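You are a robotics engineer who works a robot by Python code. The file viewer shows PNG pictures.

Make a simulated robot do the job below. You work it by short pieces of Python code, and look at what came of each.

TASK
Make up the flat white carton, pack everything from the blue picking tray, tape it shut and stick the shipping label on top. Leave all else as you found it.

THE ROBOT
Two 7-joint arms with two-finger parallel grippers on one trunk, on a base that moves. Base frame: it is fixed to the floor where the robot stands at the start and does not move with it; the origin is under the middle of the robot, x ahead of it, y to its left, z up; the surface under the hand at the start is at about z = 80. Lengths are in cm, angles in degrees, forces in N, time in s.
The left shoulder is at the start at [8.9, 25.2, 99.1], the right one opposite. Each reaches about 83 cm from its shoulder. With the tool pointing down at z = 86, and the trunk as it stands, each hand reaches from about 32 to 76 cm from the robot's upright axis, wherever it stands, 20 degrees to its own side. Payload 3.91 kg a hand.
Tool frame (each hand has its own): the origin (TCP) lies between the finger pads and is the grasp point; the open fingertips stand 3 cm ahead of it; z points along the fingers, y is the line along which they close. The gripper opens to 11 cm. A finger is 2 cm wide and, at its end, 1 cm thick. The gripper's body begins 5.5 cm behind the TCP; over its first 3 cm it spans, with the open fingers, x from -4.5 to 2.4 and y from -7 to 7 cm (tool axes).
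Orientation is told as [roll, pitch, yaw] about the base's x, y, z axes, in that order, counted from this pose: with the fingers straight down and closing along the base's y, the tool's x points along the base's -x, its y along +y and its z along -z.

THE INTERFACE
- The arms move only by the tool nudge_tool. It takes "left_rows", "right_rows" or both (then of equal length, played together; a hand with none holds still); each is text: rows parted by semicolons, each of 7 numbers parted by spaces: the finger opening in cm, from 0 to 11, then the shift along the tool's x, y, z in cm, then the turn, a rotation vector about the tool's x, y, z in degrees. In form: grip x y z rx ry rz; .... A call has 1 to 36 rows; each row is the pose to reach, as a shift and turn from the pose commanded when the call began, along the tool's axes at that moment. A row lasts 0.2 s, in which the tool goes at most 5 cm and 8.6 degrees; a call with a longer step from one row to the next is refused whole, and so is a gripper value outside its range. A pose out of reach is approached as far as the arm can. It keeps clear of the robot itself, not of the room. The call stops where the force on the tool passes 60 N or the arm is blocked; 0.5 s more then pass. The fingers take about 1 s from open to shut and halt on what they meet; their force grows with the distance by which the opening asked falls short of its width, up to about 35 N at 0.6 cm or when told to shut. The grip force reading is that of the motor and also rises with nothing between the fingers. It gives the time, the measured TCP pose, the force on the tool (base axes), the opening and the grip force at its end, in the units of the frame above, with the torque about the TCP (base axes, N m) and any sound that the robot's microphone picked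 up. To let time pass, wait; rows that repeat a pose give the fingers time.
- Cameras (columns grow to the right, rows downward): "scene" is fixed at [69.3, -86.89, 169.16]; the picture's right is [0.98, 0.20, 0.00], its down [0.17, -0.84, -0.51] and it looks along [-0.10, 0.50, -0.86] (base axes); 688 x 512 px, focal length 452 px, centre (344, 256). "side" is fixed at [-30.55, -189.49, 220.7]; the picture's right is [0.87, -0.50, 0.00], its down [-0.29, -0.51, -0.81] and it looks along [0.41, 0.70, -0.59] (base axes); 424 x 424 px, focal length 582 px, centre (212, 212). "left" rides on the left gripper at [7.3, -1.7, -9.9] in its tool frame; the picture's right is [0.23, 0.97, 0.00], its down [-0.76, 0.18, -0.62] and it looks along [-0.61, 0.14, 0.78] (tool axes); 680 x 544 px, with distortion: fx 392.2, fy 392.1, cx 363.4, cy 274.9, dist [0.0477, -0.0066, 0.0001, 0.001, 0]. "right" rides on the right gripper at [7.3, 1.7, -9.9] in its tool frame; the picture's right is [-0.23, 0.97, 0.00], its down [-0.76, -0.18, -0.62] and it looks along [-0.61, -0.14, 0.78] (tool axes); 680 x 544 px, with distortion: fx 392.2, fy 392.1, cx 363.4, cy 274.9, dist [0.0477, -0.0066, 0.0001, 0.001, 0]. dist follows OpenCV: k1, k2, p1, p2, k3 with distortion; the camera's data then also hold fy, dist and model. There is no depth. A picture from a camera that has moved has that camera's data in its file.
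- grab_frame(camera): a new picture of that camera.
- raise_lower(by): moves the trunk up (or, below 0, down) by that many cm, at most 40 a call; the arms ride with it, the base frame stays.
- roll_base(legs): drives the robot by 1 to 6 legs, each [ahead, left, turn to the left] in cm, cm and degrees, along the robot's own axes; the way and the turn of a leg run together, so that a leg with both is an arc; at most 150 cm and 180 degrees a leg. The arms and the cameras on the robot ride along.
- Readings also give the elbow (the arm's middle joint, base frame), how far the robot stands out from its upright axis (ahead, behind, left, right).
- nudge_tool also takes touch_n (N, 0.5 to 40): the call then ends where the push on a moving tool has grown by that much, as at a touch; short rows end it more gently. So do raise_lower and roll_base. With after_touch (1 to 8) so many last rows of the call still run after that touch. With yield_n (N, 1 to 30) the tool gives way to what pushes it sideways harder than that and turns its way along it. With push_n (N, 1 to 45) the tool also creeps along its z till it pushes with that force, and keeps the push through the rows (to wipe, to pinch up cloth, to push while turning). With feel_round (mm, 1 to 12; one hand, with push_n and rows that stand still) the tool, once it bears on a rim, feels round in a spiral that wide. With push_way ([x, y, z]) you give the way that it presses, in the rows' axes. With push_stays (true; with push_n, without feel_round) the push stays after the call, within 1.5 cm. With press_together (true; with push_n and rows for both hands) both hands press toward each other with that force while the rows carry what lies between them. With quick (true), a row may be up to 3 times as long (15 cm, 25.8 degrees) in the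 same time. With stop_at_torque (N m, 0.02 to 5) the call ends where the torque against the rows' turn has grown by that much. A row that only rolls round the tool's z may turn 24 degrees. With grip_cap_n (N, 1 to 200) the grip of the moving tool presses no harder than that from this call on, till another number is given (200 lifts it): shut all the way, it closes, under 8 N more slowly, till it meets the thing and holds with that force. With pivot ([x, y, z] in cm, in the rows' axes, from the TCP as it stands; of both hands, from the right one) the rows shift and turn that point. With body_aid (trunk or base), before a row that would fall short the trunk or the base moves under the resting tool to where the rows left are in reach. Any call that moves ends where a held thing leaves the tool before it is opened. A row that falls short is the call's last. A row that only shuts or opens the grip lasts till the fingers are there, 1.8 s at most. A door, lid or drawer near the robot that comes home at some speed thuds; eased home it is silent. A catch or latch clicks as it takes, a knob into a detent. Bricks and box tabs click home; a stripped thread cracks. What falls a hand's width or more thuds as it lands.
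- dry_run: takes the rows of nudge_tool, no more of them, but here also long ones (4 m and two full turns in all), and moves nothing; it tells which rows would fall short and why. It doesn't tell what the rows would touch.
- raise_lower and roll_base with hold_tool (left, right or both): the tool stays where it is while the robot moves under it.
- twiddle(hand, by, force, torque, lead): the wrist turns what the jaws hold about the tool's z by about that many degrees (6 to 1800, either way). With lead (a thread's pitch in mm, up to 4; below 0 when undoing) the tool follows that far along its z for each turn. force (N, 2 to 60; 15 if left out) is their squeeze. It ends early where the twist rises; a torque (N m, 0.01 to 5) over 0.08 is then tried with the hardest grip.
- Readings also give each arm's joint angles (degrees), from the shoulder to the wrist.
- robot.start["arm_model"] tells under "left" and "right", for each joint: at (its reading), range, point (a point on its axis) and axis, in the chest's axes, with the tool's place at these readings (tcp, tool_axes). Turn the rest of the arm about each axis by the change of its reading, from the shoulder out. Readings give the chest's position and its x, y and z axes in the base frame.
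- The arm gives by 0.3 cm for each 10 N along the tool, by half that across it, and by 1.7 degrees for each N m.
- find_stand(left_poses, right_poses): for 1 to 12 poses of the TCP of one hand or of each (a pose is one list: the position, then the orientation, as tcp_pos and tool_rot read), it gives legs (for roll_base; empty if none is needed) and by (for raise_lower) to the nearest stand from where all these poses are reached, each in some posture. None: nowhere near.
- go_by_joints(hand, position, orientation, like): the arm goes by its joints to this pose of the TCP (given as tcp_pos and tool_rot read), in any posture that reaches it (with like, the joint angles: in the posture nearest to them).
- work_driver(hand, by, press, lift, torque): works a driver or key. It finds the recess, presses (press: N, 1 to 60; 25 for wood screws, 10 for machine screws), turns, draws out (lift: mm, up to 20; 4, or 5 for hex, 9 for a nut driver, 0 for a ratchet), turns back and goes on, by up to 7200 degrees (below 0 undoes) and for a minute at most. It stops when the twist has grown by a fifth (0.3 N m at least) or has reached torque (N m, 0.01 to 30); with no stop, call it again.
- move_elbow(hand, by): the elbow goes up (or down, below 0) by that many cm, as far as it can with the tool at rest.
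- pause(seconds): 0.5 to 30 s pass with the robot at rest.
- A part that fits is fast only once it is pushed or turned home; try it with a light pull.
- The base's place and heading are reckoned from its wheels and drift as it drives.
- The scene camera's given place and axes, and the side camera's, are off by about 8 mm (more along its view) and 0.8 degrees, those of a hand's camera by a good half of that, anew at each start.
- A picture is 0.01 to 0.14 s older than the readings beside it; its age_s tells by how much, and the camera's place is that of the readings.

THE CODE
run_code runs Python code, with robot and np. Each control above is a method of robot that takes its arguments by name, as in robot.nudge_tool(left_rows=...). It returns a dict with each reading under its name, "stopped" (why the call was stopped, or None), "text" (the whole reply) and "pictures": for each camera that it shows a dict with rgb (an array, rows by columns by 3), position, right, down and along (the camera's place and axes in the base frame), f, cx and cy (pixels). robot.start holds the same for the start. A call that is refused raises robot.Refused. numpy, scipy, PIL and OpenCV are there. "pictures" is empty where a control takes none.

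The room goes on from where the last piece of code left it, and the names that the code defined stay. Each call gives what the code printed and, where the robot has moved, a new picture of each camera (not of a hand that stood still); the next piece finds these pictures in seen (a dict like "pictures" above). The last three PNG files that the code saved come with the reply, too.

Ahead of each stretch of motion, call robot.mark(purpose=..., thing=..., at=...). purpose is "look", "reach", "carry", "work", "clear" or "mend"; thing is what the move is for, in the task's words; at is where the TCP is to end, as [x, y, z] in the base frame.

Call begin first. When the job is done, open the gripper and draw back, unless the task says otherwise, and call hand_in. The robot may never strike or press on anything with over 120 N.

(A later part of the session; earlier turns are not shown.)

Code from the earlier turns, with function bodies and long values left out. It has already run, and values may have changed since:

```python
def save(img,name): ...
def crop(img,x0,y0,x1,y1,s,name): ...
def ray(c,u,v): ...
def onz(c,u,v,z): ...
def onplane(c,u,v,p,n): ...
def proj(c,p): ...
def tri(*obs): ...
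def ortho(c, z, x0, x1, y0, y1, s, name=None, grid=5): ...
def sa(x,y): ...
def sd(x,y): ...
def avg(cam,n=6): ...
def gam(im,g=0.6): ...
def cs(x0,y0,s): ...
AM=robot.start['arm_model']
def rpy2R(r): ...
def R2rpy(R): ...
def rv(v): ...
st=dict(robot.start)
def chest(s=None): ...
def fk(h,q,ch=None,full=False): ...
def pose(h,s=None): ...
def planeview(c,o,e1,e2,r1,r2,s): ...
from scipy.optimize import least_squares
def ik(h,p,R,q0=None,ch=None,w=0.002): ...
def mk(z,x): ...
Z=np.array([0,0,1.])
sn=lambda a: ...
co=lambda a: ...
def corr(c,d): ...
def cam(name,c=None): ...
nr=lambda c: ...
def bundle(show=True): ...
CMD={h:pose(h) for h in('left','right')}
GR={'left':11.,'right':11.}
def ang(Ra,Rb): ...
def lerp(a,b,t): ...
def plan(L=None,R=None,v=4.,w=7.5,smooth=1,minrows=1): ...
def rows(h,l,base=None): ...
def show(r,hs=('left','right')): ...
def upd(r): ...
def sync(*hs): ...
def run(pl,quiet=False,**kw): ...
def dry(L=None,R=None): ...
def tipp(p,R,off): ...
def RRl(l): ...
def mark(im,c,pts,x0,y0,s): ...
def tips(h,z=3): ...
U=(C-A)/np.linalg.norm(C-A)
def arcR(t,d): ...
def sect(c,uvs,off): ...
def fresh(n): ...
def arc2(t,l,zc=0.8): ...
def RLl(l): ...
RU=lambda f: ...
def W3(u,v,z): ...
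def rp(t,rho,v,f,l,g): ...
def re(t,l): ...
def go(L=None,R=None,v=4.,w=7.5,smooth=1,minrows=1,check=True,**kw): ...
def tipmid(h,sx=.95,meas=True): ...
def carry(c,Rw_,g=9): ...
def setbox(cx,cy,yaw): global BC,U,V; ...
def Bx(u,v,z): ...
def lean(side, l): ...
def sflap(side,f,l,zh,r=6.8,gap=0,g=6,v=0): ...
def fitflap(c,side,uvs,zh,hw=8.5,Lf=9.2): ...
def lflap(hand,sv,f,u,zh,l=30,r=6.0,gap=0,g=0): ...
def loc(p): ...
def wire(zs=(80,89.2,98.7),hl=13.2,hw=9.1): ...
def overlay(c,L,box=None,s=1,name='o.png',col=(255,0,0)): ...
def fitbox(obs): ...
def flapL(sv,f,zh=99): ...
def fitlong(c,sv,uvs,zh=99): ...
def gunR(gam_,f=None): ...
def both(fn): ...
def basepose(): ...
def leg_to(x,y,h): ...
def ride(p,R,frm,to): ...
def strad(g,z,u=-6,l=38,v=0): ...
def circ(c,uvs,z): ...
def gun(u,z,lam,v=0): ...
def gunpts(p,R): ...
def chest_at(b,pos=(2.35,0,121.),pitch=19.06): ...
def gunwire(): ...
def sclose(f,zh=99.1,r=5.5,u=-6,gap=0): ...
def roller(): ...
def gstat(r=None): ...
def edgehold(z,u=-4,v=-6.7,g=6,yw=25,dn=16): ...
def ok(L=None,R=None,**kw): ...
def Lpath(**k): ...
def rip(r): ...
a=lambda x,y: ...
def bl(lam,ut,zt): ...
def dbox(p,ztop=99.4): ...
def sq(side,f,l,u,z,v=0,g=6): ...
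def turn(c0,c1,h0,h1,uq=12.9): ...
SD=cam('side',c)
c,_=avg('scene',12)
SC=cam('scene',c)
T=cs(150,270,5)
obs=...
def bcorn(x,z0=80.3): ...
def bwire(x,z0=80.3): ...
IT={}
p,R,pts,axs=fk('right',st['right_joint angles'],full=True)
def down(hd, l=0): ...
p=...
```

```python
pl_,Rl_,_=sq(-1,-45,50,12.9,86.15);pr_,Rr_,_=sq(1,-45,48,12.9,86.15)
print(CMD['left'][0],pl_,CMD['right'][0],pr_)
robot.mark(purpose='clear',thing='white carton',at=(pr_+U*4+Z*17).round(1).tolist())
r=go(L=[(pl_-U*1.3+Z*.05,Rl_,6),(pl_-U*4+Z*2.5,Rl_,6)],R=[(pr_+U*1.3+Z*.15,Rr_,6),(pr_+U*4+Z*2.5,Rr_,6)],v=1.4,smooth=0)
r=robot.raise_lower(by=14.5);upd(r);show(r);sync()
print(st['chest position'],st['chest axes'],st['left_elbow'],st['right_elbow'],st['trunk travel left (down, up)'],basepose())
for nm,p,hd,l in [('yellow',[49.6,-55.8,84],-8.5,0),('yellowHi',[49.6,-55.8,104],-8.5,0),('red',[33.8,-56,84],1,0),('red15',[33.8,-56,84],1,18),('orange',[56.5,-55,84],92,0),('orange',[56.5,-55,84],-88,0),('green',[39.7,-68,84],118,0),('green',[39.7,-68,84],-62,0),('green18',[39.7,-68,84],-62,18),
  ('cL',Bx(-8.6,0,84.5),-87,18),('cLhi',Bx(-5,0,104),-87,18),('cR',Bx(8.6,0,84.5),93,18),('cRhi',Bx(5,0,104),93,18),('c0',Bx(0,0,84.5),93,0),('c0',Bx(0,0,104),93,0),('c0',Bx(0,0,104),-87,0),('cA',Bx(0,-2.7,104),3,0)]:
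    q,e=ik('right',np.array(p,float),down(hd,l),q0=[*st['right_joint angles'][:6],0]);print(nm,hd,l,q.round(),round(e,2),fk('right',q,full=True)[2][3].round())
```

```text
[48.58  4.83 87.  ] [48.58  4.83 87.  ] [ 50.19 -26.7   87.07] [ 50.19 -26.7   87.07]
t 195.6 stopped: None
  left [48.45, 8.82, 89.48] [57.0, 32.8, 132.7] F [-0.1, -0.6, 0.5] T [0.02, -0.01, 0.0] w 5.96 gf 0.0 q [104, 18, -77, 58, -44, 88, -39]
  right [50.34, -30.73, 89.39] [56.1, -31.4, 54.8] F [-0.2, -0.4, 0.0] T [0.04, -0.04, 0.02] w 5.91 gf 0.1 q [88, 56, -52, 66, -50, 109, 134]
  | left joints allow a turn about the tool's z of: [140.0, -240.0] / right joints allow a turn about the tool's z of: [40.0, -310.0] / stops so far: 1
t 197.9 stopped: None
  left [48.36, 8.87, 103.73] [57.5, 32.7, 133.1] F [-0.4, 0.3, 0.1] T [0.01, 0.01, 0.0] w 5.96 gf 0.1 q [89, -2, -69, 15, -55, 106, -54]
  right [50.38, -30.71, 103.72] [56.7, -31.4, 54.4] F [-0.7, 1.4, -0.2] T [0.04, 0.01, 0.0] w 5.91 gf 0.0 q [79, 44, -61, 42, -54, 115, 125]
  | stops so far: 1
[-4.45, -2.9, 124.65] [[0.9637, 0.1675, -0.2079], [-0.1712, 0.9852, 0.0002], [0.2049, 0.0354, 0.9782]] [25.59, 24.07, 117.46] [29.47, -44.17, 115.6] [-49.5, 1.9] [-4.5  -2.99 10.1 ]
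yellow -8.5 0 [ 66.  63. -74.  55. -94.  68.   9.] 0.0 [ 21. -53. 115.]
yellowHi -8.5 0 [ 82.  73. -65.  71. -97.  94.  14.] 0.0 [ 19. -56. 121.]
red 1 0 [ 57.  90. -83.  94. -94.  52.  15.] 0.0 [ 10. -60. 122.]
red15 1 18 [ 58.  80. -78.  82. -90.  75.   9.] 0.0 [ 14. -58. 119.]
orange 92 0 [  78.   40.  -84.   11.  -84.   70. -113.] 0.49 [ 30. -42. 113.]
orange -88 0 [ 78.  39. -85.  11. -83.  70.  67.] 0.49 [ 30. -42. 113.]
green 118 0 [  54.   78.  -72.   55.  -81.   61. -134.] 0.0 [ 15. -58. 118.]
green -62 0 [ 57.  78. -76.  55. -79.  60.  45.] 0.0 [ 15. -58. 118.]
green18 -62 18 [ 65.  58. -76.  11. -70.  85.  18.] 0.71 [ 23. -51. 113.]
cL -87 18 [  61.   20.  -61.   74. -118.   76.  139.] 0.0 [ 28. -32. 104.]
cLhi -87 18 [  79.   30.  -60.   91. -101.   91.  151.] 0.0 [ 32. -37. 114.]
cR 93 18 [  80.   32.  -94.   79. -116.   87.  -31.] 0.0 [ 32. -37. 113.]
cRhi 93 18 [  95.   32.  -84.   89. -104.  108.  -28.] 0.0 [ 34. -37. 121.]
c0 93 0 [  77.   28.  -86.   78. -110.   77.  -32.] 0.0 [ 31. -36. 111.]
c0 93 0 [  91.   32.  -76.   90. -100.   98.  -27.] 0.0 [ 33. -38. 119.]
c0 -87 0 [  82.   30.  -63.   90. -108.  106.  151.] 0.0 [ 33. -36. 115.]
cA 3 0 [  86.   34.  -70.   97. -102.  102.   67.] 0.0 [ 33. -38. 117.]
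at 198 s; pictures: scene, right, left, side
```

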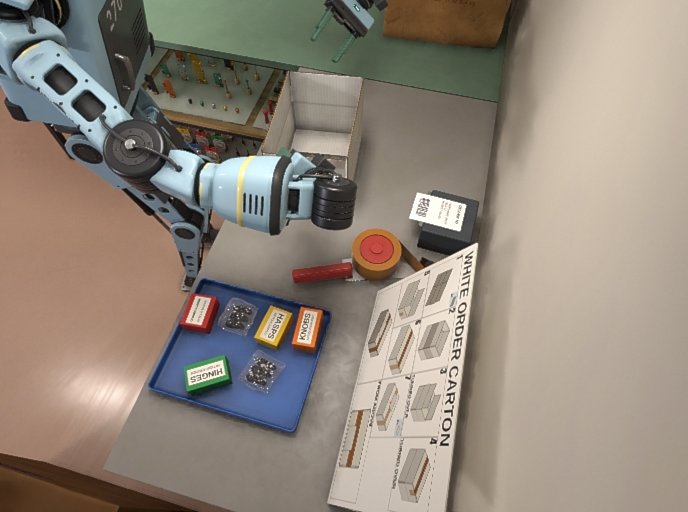

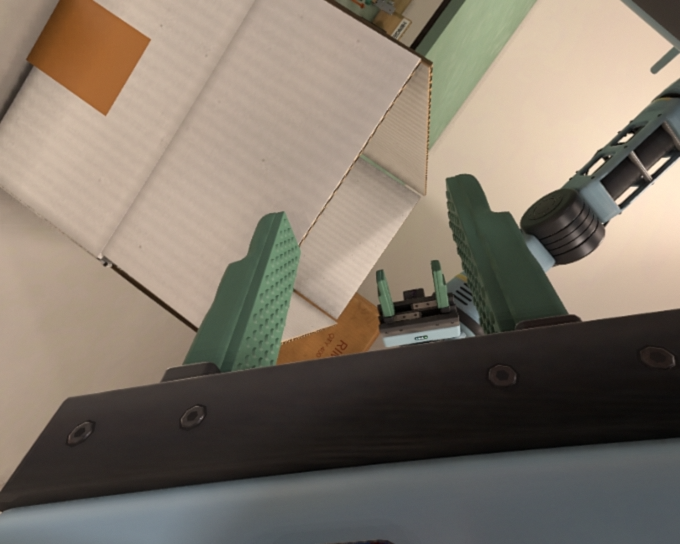

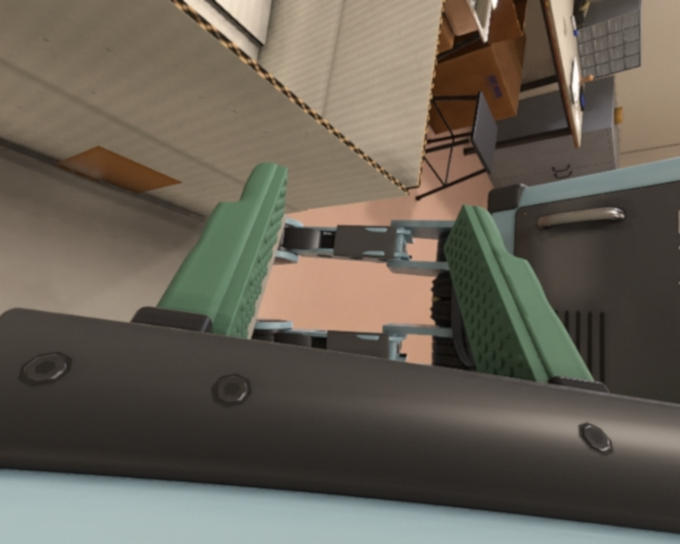

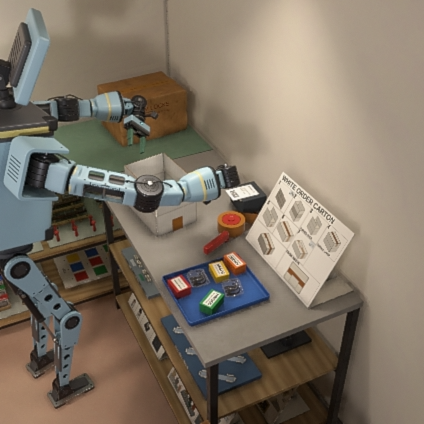

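```python
cR=cam('right');cS=cam('scene');cL=cam('left');cD=cam('side')
def boxw(p,R,x0,x1,y0,y1,z0,z1):
    C=[p+R@np.array([x,y,z]) for z in(z0,z1) for x,y in((x0,y0),(x1,y0),(x1,y1),(x0,y1))]
    return [(C[i],C[(i+1)%4]) for i in range(4)]+[(C[4+i],C[4+(i+1)%4]) for i in range(4)]+[(C[i],C[i+4]) for i in range(4)]
p,R=pose('left')
W=boxw(p,R,-2.4,2.4,-6,6,-8.5,-5.5)+boxw(p,R,-1,1,3,4,-5.5,3)+boxw(p,R,-1,1,-4,-3,-5.5,3)
overlay(cR,W,(340,230,500,370),6,'a.png')
overlay(cD,W,(100,75,180,155),11,'b.png')
p,R=pose('right')
for q in [(68,398),(0,510)]:
    for xx in (1.5,2.4):
        print(q,xx,R.T@(onplane(cR,*q,p+R[:,0]*xx,R[:,0])-p))
overlay(cS,wire((80,90.2,99.2),13.2,9.1),(240,0,400,230),4,'c.png')
```

```text
(68, 398) 1.5 [ 1.5  -6.48 -4.69]
(68, 398) 2.4 [ 2.4  -5.27 -5.46]
(0, 510) 1.5 [ 1.5  -6.25 -6.92]
(0, 510) 2.4 [ 2.4  -5.08 -7.35]
at 198 s; pictures: a.png, b.png, c.png
```

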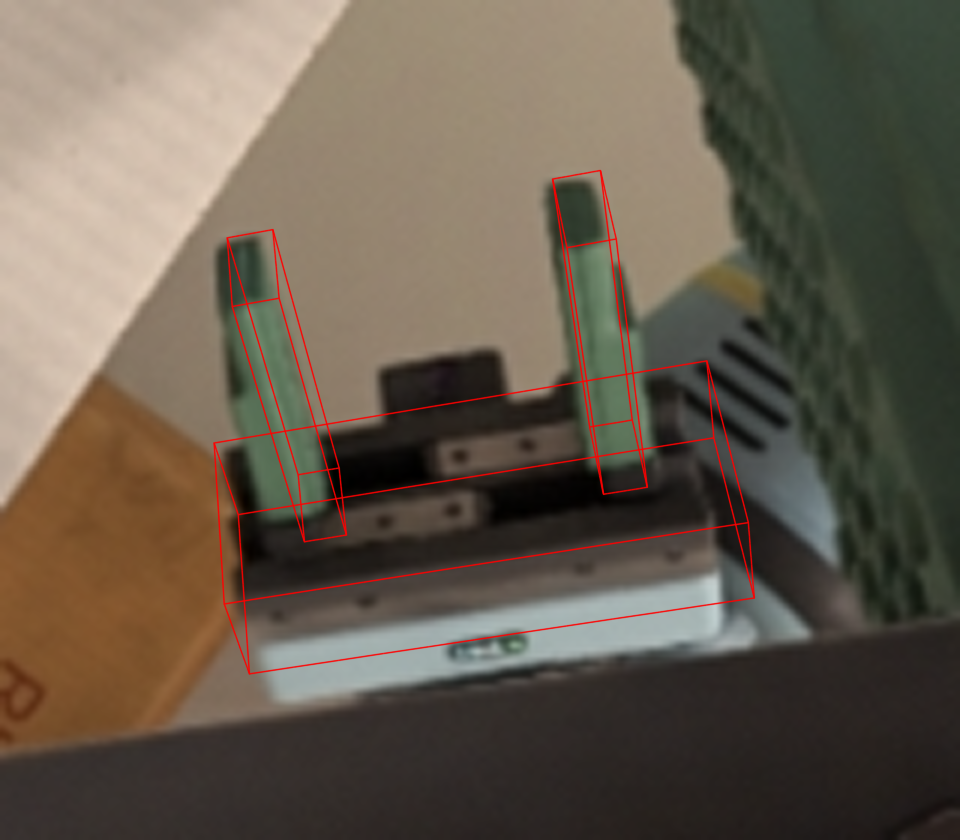

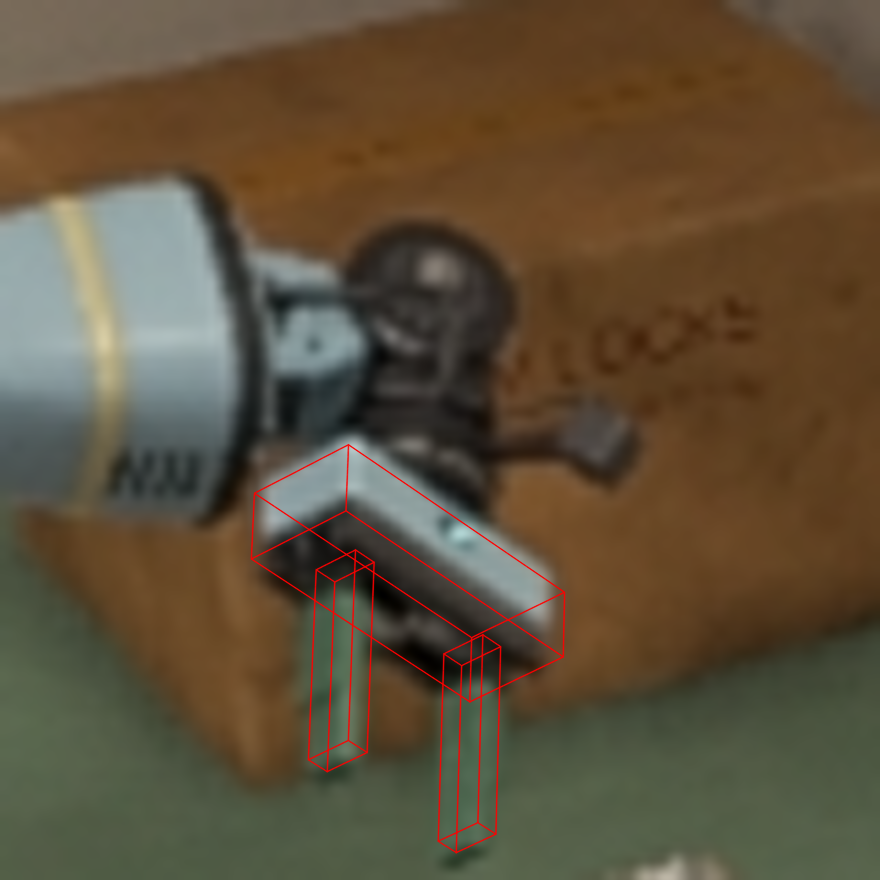

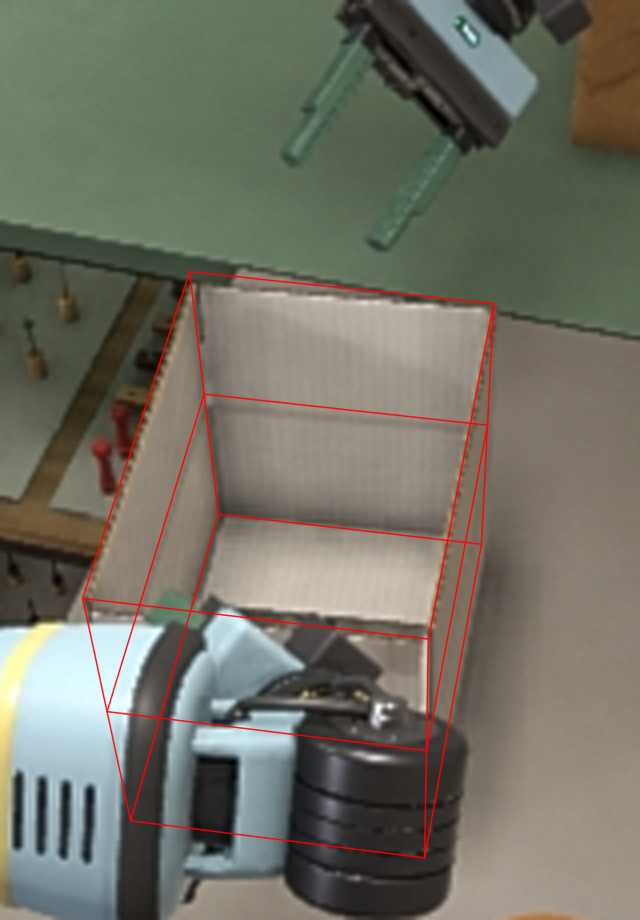

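```python
Ro=down(-88,-13);po=np.array([56.5,-55.1,84.2])
ph=po-Ro[:,2]*7.5
print(ang(CMD['right'][1],Ro))
W=[(np.array([53.5,-43,101.5]),lerp((po,CMD['right'][1],0),(po,Ro,0),.7)[1],6),(ph,Ro,5.6)]
print(ok(R=W+[(po,Ro,5.6)]))
robot.mark(purpose='reach',thing='orange box of knobs in the blue tray',at=po.round(1).tolist())
r=go(R=W)
print(st['right_elbow'],st['chest position'])
```

```text
74.53448220970226
every row is in reach
t 200.9 stopped: None
  right [56.43, -53.55, 91.76] [-0.5, 13.1, 92.3] F [-0.4, -0.4, -0.4] T [0.02, -0.01, -0.01] w 5.57 gf 0.2 q [81, 55, -80, 51, -108, 78, 96]
  | right joints allow a turn about the tool's z of: [70.0, -270.0] / stops so far: 1
[26.0, -49.24, 117.17] [-4.62, -2.95, 124.7]
at 201 s; pictures: scene, right, side
```

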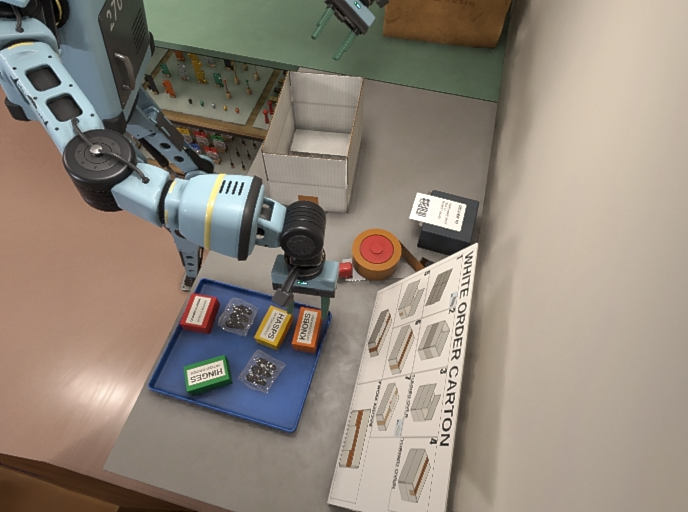

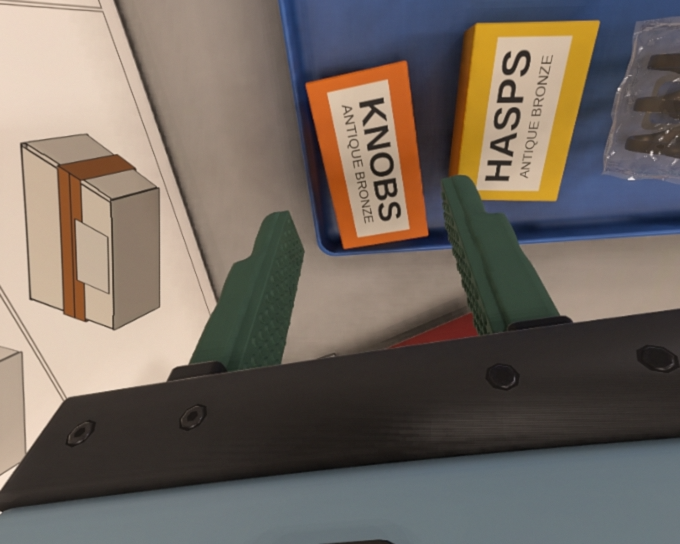

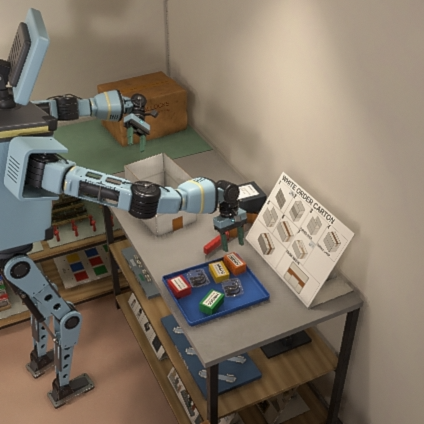

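```python
cR=cam('right');HO=cR
overlay(cR,bwire(IT['orange'])+bwire(IT['yellow']),(260,0,680,280),2.6,'a.png',(255,255,255))
crop(gam(cR['rgb'],.7),270,30,450,270,4,'b.png')
T=cs(150,270,5)
for nm,a,b in [('o++',(863,200),(343,248)),('o-+',(752,183),(428,236)),('o+-',(823,390),(306,83)),('o--',(710,372),(406,61)),
 ('y++',(712,213),(478,200)),('y-+',(602,175),(556,201)),('y+-',(637,387),(476,23)),('y--',(523,340),(600,20)),('tray',(907,210),(322,251))]:
    print(nm,*tri((SC,*T(*a)),(cR,*b)))
print(cR['position'])
```

```text
o++ [ 58.76 -51.21  84.19] [0.07 0.07]
o-+ [ 54.4  -51.86  85.59] [0.03 0.03]
o+- [ 58.91 -59.06  83.52] [0. 0.]
o-- [ 54.38 -59.12  83.26] [0.06 0.06]
y++ [ 51.34 -50.84  78.61] [0.45 0.45]
y-+ [ 47.35 -51.09  81.42] [0.04 0.04]
y+- [ 51.34 -59.96  82.11] [0.09 0.09]
y-- [ 46.42 -59.04  82.44] [0.06 0.06]
tray [ 60.4  -50.45  82.22] [0.06 0.06]
[ 55.   -58.61 102.93]
at 201 s; pictures: a.png, b.png
```

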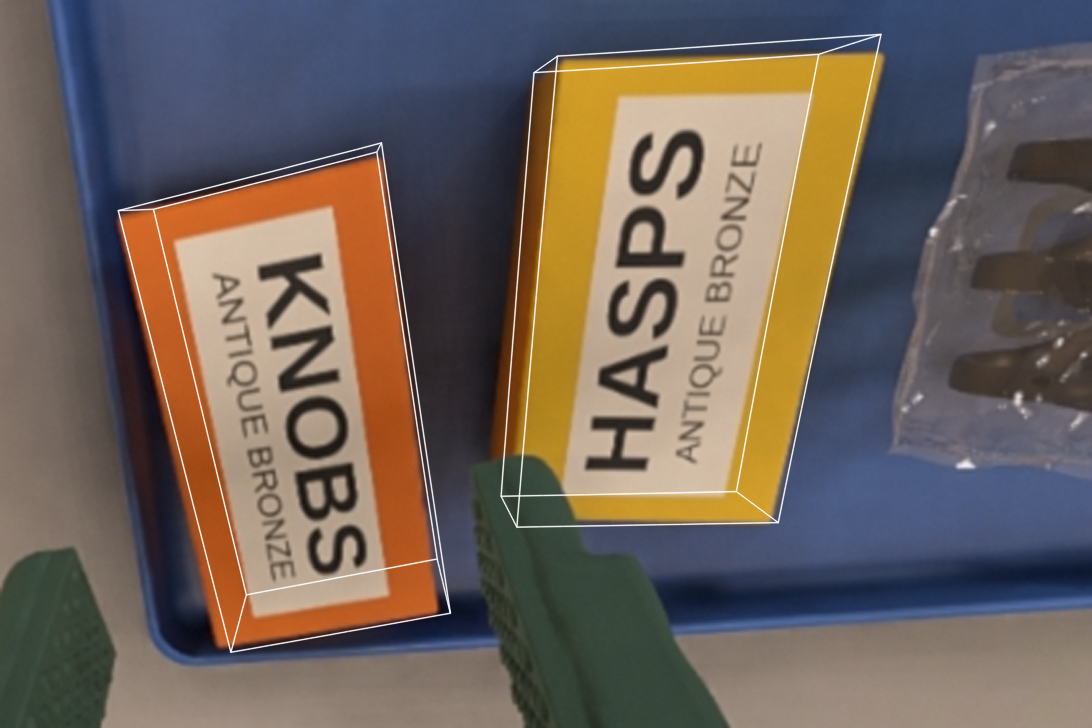

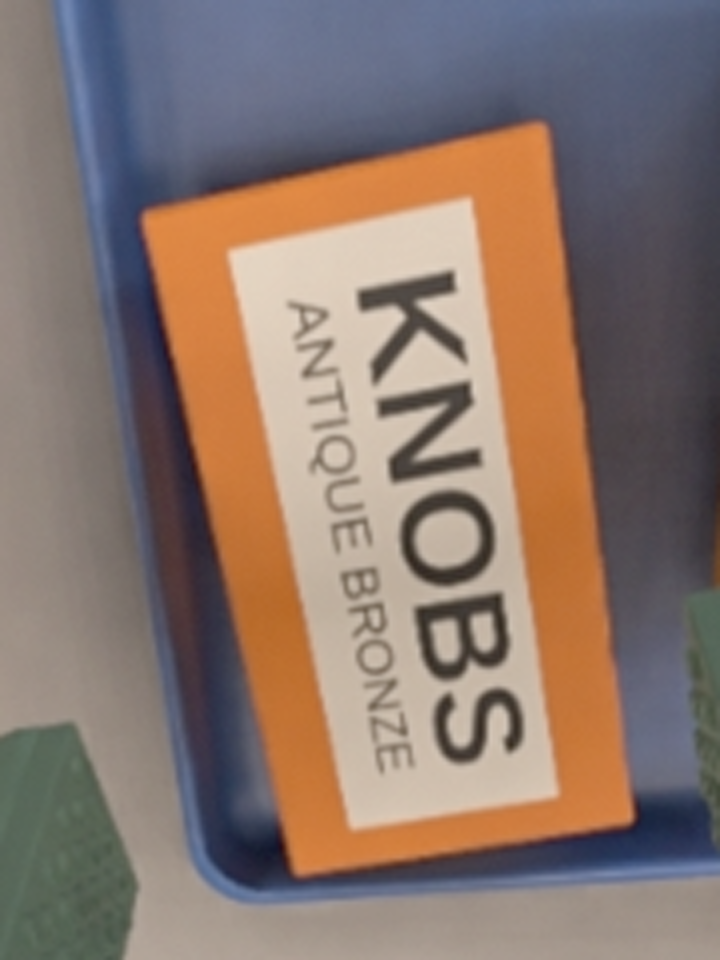

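```python
T2=cs(270,30,4)
for z in (82.0,82.5):
    print('rim',z,[onz(cR,*T2(*q),z).round(2) for q in [(55,20),(68,20),(122,450),(135,450),(155,650),(167,650),(185,830),(198,830)]])
for z in (83.5,84): print('box',z,[onz(cR,*T2(*q),z).round(2) for q in [(140,213),(548,120),(636,822),(293,878)]])
c,_=avg('side',12);SD=cam('side',c)
tr=[np.array(q) for q in [[31.2,-48.4,82.4],[60.5,-50.5,82.4],[59.3,-74.8,82.4],[29.7,-72.3,82.4]]]
overlay(SD,sum([bwire(x) for x in IT.values()],[])+[(tr[i],tr[(i+1)%4]) for i in range(4)],(155,240,275,335),9,'a.png',(255,255,255))
crop(SD['rgb'],155,240,275,335,9,'b.png')
```

```text
rim 82.0 [array([ 59.76, -61.17,  82.  ]), array([ 59.62, -61.14,  82.  ]), array([ 60.19, -56.53,  82.  ]), array([ 60.02, -56.5 ,  82.  ]), array([ 60.4 , -53.94,  82.  ]), array([ 60.24, -53.92,  82.  ]), array([ 60.6 , -51.33,  82.  ]), array([ 60.42, -51.3 ,  82.  ])]
rim 82.5 [array([ 59.65, -61.1 ,  82.5 ]), array([ 59.51, -61.08,  82.5 ]), array([ 60.07, -56.58,  82.5 ]), array([ 59.9 , -56.55,  82.5 ]), array([ 60.27, -54.06,  82.5 ]), array([ 60.11, -54.03,  82.5 ]), array([ 60.47, -51.51,  82.5 ]), array([ 60.29, -51.48,  82.5 ])]
box 83.5 [array([ 58.98, -59.07,  83.5 ]), array([ 54.41, -59.14,  83.5 ]), array([ 54.3 , -51.05,  83.5 ]), array([ 58.91, -50.96,  83.5 ])]
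box 84 [array([ 58.88, -59.06,  84.  ]), array([ 54.43, -59.12,  84.  ]), array([ 54.32, -51.25,  84.  ]), array([ 58.81, -51.15,  84.  ])]
at 201 s; pictures: a.png, b.png
```

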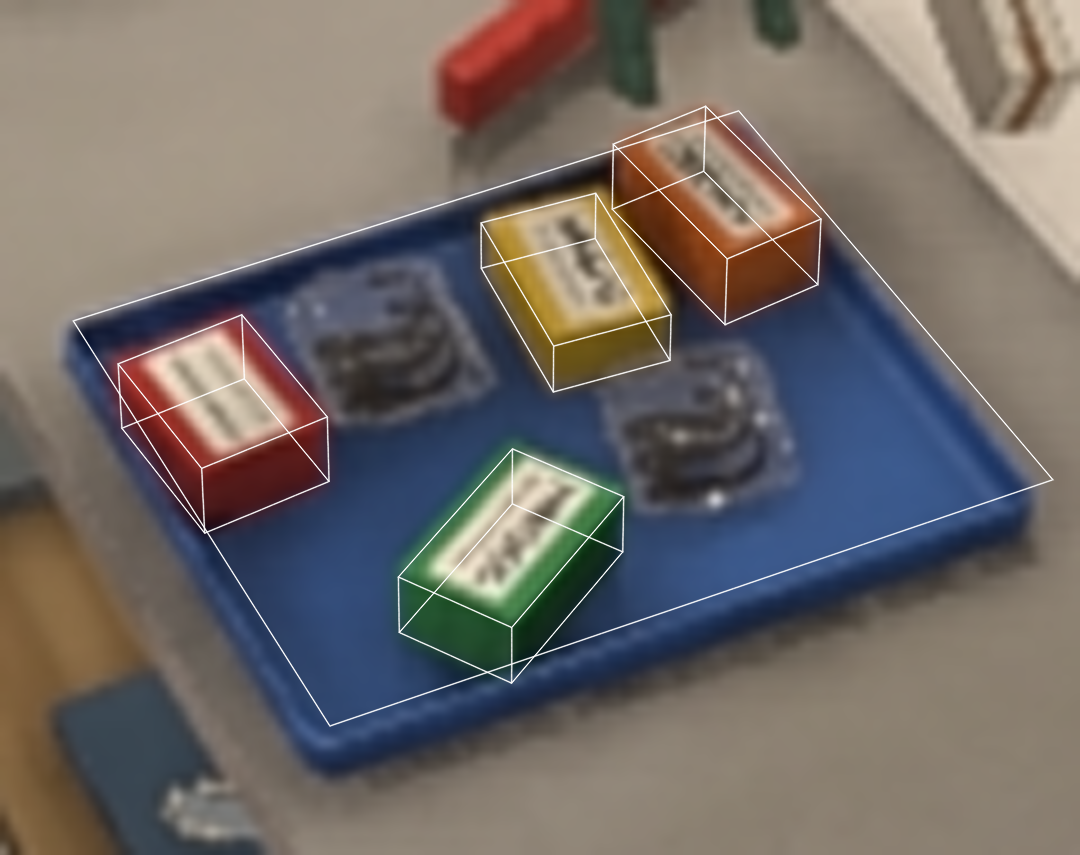

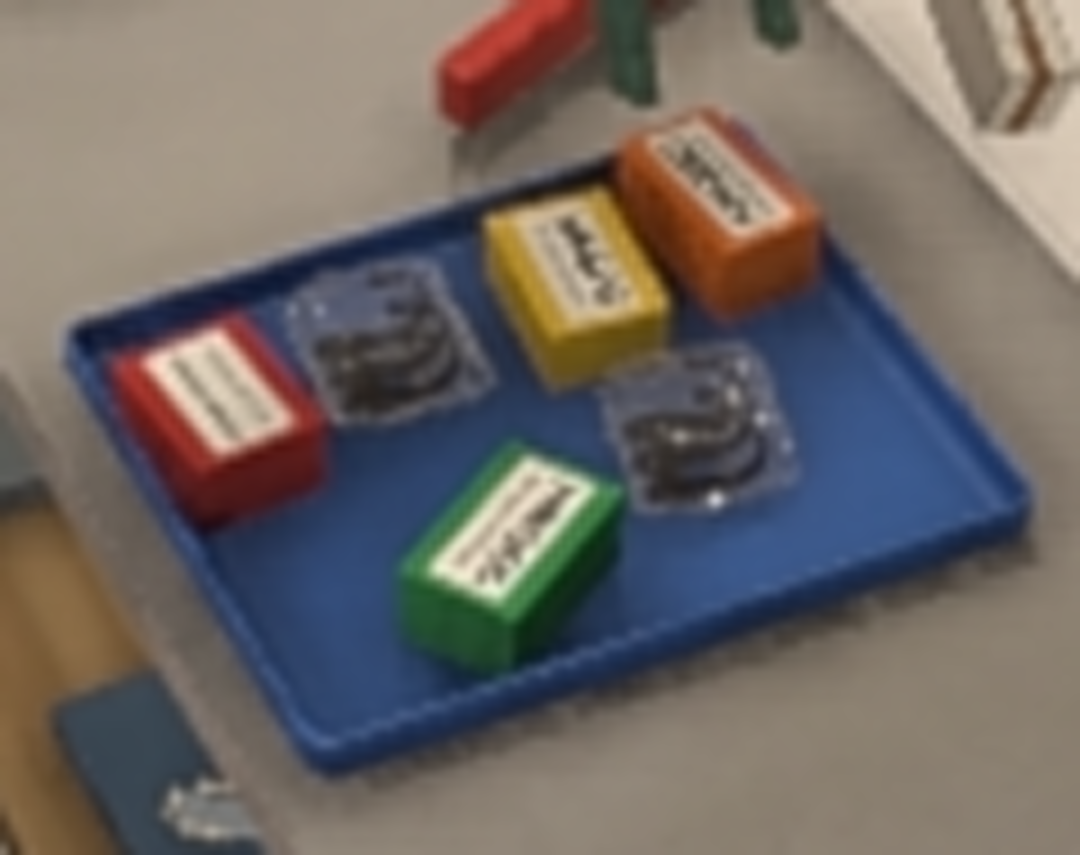

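```python
Ro=down(-89.3,-13);po=tipp([56.62,-55.3,82.35],Ro,[0,0,3])
robot.mark(purpose='reach',thing='orange box of knobs in the blue tray',at=po.round(1).tolist())
r=go(R=[(po-Ro[:,2]*2.2,Ro,5.6),(po,Ro,5.6)],v=2.2,quiet=True)
r=go(R=[(po,Ro,0)],check=False,grip_cap_n=18) if False else None
r=run({'right':[(po,Ro,0)]},grip_cap_n=18)
w=st['right_width']
if 4.0<w<4.9:
    Rc=down(2.8,-13);pc=tipp(Bx(-2.3,0,103.6),Rc,[0,0,3])
    robot.mark(purpose='carry',thing='orange box of knobs into the carton',at=tipp(Bx(-2.3,0,83),Rc,[0,0,3]).round(1).tolist())
    GR['right']=0
    r=go(R=[(po+Z*5,Ro,0),(np.array([53.5,-45,102]),down(-65,-13),0),(np.array([50,-31,107.3]),down(-30,-13),0),(pc+U*5+Z*.5,Rc,0),(pc,Rc,0)],smooth=2)
    print(st['right_elbow'],st['chest position'])
```

```text
[right off by [ 0.02 -0.05  0.36], 0.5 deg]
  [right off by [-0.02 -0.09  0.32], 0.5 deg]
t 202.8 stopped: None
  right [56.59, -54.72, 85.59] [-0.5, 13.0, 90.7] F [-0.5, 0.5, -0.3] T [0.0, -0.02, 0.02] w 4.44 gf 17.2 q [76, 48, -79, 36, -107, 71, 91]
  | right joints allow a turn about the tool's z of: [80.0, -260.0] / stops so far: 1
  [right off by [-0.29  0.06  0.15], 0.5 deg]
t 206.7 stopped: None
  right [47.42, -8.68, 106.67] [0.2, 13.4, -177.0] F [-0.2, 0.6, -0.5] T [0.01, 0.03, -0.02] w 4.44 gf 17.1 q [96, 33, -80, 101, -107, 94, 73]
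  | right joints allow a turn about the tool's z of: [110.0, -240.0] / stops so far: 1
[33.48, -38.15, 121.41] [-4.44, -3.04, 124.66]
at 207 s; pictures: scene, right, side
```

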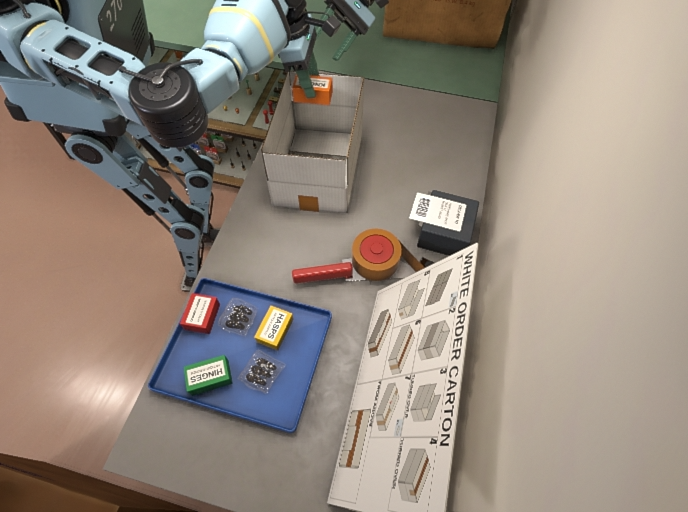

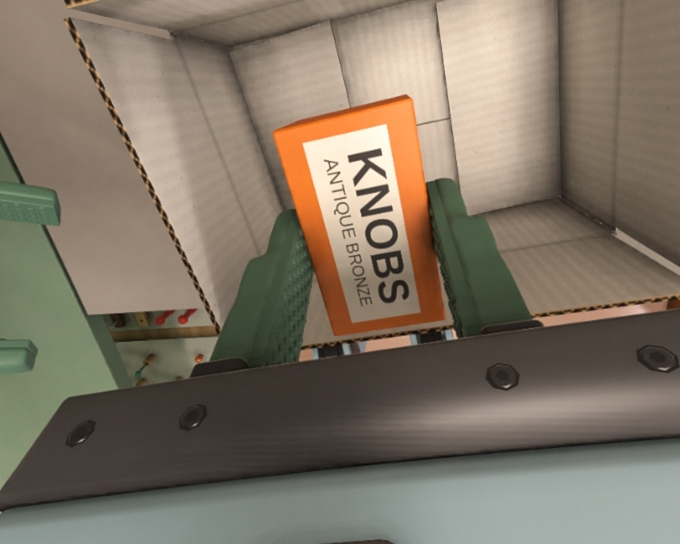

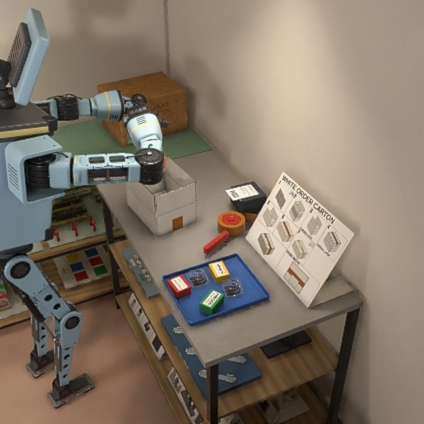

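```python
cR=cam('right');cS=cam('scene');HC=cR
overlay(cR,wire((80.7,89.9,99.2),12.9,8.8),None,1.6,'a.png')
c,_=avg('scene',8);cS=cam('scene',c)
overlay(cS,wire((80,89.9,99.2),13.2,9.1),(240,50,400,230),5,'b.png')
def clear(h,q):
    # clearance of forearm / wrist / gripper from the upright flaps
    p,R,pts,axs=fk(h,q,full=True);w,e=pts[5],pts[3];d=(e-w)/np.linalg.norm(e-w)
    E=np.array([Bx(u,s*8.95,99.3) for s in(-1,1) for u in np.arange(-13,13.1,.5)]+[Bx(s*13.05,v,99.3) for s in(-1,1) for v in np.arange(-9,9.1,.5)])
    o={}
    t=np.clip((E-w)@d,0,31);rad=np.interp(t,[0,5,7,14,19,22,31],[5.2,4.8,5.6,6.1,5.2,4.2,5]);o['arm']=(np.linalg.norm(E-w-np.outer(t,d),axis=1)-rad).min()
    G=[[x,y,z] for x in(-2.4,2.4) for y in(-5.5,5.5) for z in(-5.5,-8.5)]+[[-4.5,y,z] for y in(-1.6,1.6) for z in(-6,-9)]+[[10,y,z] for y in(0,3.4) for z in(-9.5,-12.5)]
    G=np.array([loc(p+R@np.array(g)) for g in G]);m=G[:,2]<100
    if m.any(): o['u']=12.9-np.abs(G[m,0]).max();o['v']=8.8-np.abs(G[m,1]).max()
    return {k:round(float(v),1) for k,v in o.items()},pts[3].round()
q=st['right_joint angles']
for z in (100,95,90,86,83.1):
    q,e=ik('right',tipp(Bx(-1.5,0,z),Rc,[0,0,3]),Rc,q0=q);print(z,q.round(),clear('right',q))
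```

```text
100 [  92.   34.  -82.  101. -110.   90.   72.] ({'arm': 15.3}, array([ 33., -39., 120.]))
95 [  88.   34.  -85.   99. -114.   85.   73.] ({'arm': 11.6}, array([ 33., -39., 117.]))
90 [  84.   33.  -87.   97. -119.   81.   72.] ({'arm': 7.5, 'u': 5.9, 'v': 2.4}, array([ 32., -38., 115.]))
86 [  80.   32.  -89.   93. -122.   77.   72.] ({'arm': 3.9, 'u': 5.9, 'v': 1.7}, array([ 32., -38., 113.]))
83.1 [  78.   31.  -90.   90. -124.   74.   72.] ({'arm': 1.4, 'u': 5.9, 'v': 1.7}, array([ 31., -37., 112.]))
at 207 s; pictures: a.png, b.png
```

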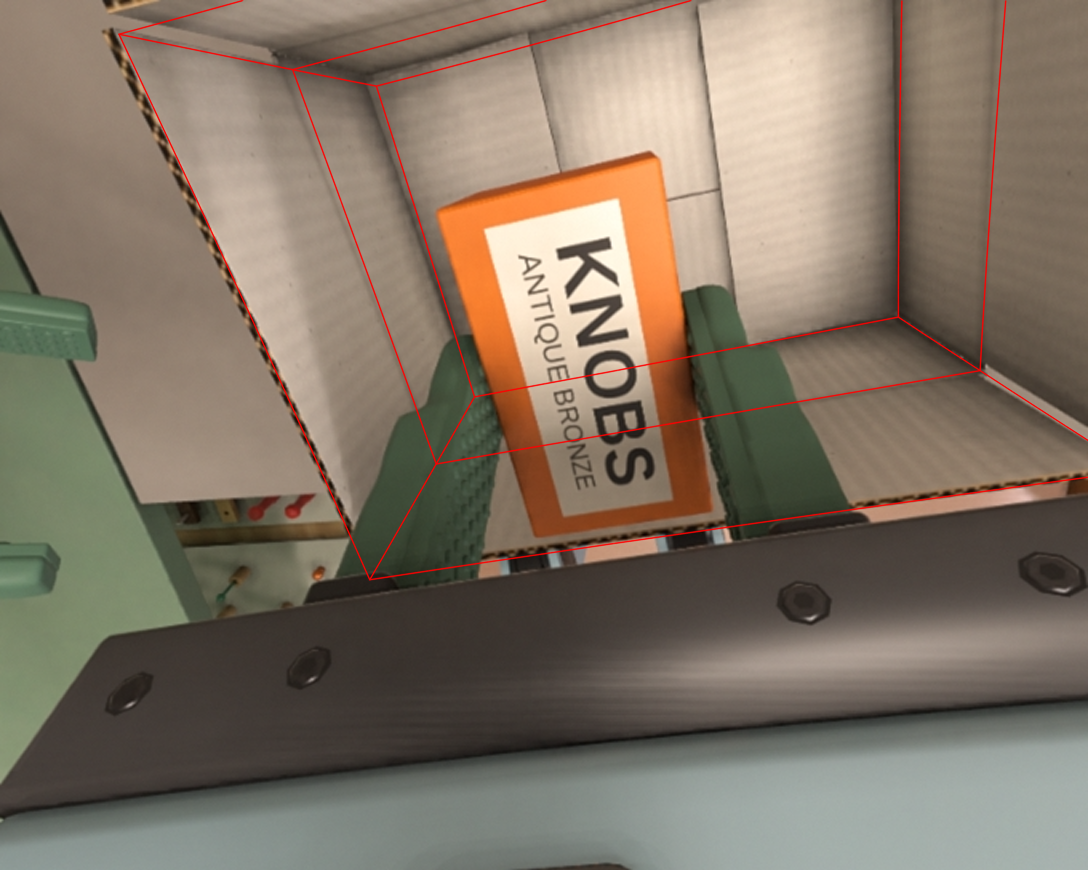

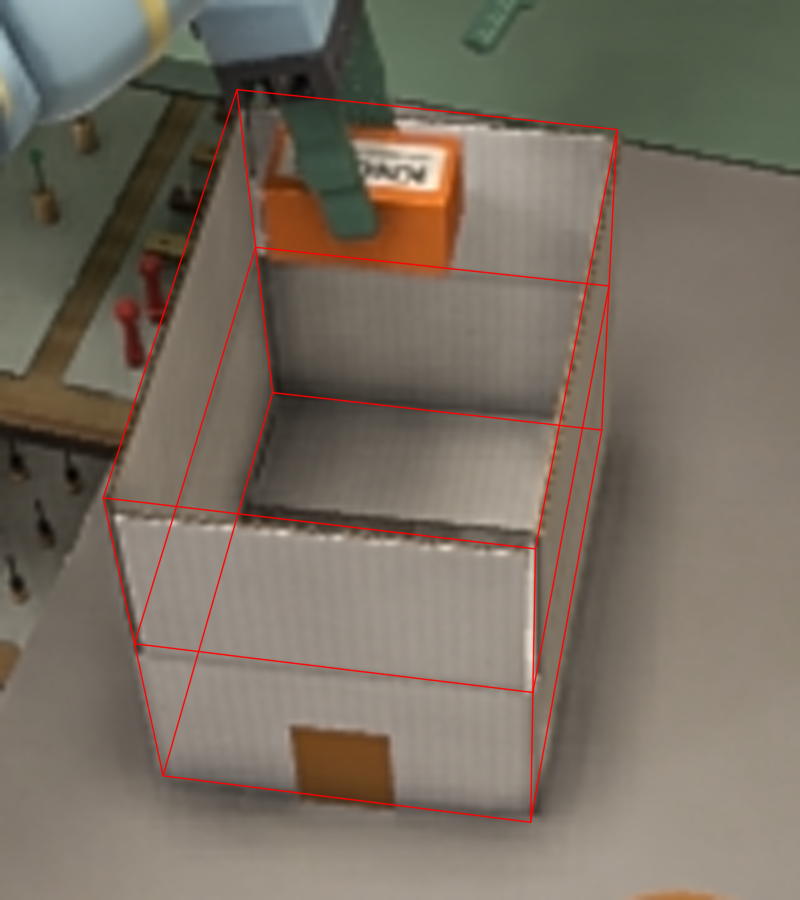

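```python
def tp(u,v,z,R): return tipp(Bx(u,v,z),R,[0,0,3])
r=go(R=[(tp(-2.4,.1,86,Rc),Rc,0)],v=3.6)
q,e=ik('right',tp(-2.4,.1,82.8,Rc),Rc);cl=clear('right',q);print(cl,st['right_elbow'])
if cl[0]['arm']<1.3:
    r=robot.move_elbow(hand='right',by=5);upd(r);show(r,['right']);print(st['right_elbow'])
    q,e=ik('right',tp(-2.4,.1,82.8,Rc),Rc);cl=clear('right',q);print(cl)
if cl[0]['arm']>.8:
    r=go(R=[(tp(-2.4,.1,82.3,Rc),Rc,0)],v=.5,touch_n=2.5)
    print(loc(tipmid('right',0)),clear('right',st['right_joint angles']))
```

```text
t 208.2 stopped: None
  right [47.65, -8.49, 88.99] [0.3, 13.4, -177.0] F [0.6, -0.5, -1.7] T [0.0, 0.01, 0.0] w 4.44 gf 17.0 q [80, 31, -89, 93, -122, 77, 73]
  | right joints allow a turn about the tool's z of: [130.0, -250.0] / stops so far: 1
({'arm': 1.2, 'u': 5.0, 'v': 1.8}, array([ 31., -36., 112.])) [31.73, -36.82, 113.08]
t 209.2 stopped: None
  right [47.65, -8.48, 88.96] [0.3, 13.4, -177.0] F [-1.3, 0.3, -2.0] T [-0.01, 0.0, -0.03] w 4.44 gf 17.4 q [93, 29, -107, 93, -114, 67, 79]
  | stops so far: 1
[33.72, -35.84, 118.66]
({'arm': 1.2, 'u': 5.0, 'v': 1.8}, array([ 33., -35., 117.]))
  [right off by [-0.09 -0.09  0.84], 0.4 deg]
t 211.3 stopped: stopped in row 8 (right hand): the force on the tool changed by as much as was asked; the commanded pose now lies on the row's line, as far along as the tool got
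  right [47.72, -8.72, 86.06] [0.3, 13.3, -177.0] F [-1.0, -0.1, -2.5] T [0.0, 0.01, -0.01] w 4.44 gf 16.6 q [90, 28, -107, 90, -116, 64, 78]
  | right joints allow a turn about the tool's z of: [100.0, -260.0] / stops so far: 1 / stopped in row 8 (right hand): the force on the tool changed by as much as was asked; the commanded pose now lies on the row's line, as far along as the tool got
[-2.3   0.02 83.14] ({'arm': 1.3, 'u': 5.1, 'v': 1.6}, array([ 33., -35., 117.]))
at 211 s; pictures: scene, right, side
```

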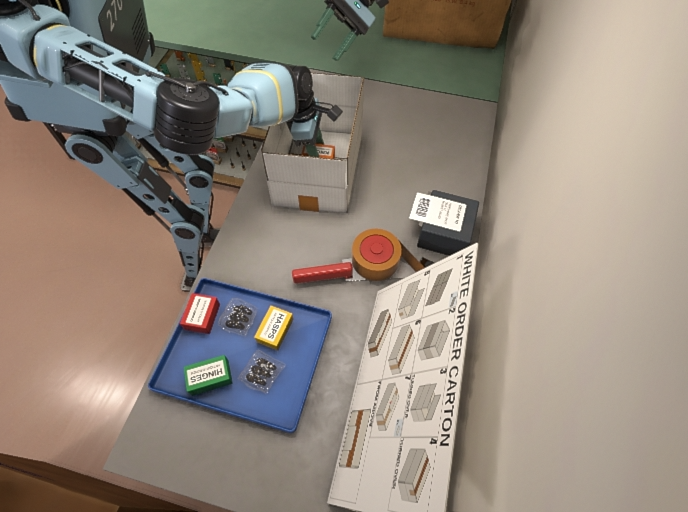

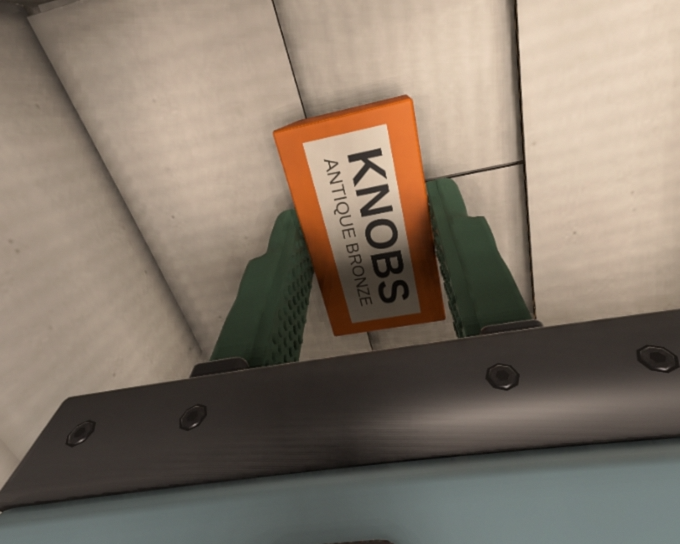

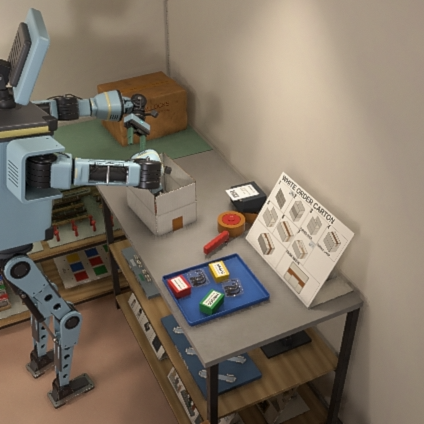

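```python
p0,R0=CMD['right']
robot.mark(purpose='clear',thing='orange box of knobs',at=(p0+Z*19).round(1).tolist())
r=run({'right':[(p0,R0,5.8)]},quiet=True)
Rr=down(1.3,14);pr=tipp([33.8,-56.03,81.7],Rr,[0,0,3])
r=go(R=[(p0+Z*6,R0,5.8),(p0+Z*18.5+U*1,R0,6.5)],quiet=True) if False else None
W=[(p0+Z*7,R0,5.8),(p0+Z*18.3+U*1.5,R0,6.5),(np.array([43,-29,105.]),down(2,-3),8.4),(np.array([36,-50,97.]),down(1.3,11),8.4),(pr+Z*6,Rr,8.4),(pr+Z*2,Rr,8.4),(pr,Rr,8.4)]
print(ok(R=W))
robot.mark(purpose='reach',thing='red box in the blue tray',at=pr.round(1).tolist())
r=go(R=W[:-2],smooth=2)
cR=fresh('right');overlay(cR,bwire(IT['red']),None,1.5,'a.png',(255,255,255));print(st['right_elbow'])
```

```text
[right off by [ 0.04 -0.03  0.01], 177.1 deg]
t 212.0 stopped: None
  right [47.76, -8.75, 86.07] [0.3, 13.3, -177.0] F [0.5, 0.3, 0.6] T [-0.01, 0.05, -0.01] w 5.79 gf 0.0 q [90, 28, -107, 90, -116, 64, 78]
  | right joints allow a turn about the tool's z of: [100.0, -260.0] / stops so far: 1
right hand would fall short: row 28, 29, 30, 31, 32, 33, 34, 35, 36 (row 28: the arm would meet the other arm; short by 0.5 cm and 0.0 degrees; no clear posture reaches the last pose from here; it does with the base 21.2 cm ahead and 21.2 to the left; with bod
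Traceback (most recent call last):
  File "code102", line 9, in <module>
    r=go(R=W[:-2],smooth=2)
  File "code24", line 7, in go
    if 'every row is in reach' not in d['text']: raise RuntimeError('DRY: '+d['text'][:700])
                                                 ^^^^^^^^^^^^^^^^^^^^^^^^^^^^^^^^^^^^^^^^^^^
RuntimeError: DRY: right hand would fall short: row 30, 31, 32, 33, 34, 35, 36 (row 30: the arm would meet the other arm; short by 2.8 cm and 2.0 degrees; no clear posture reaches the last pose from here; it does with the base 21.2 cm ahead and 21.2 to the left; with body_aid the robot looks for a place from which the rows are in reach)
at 212 s; pictures: scene, right, side
```

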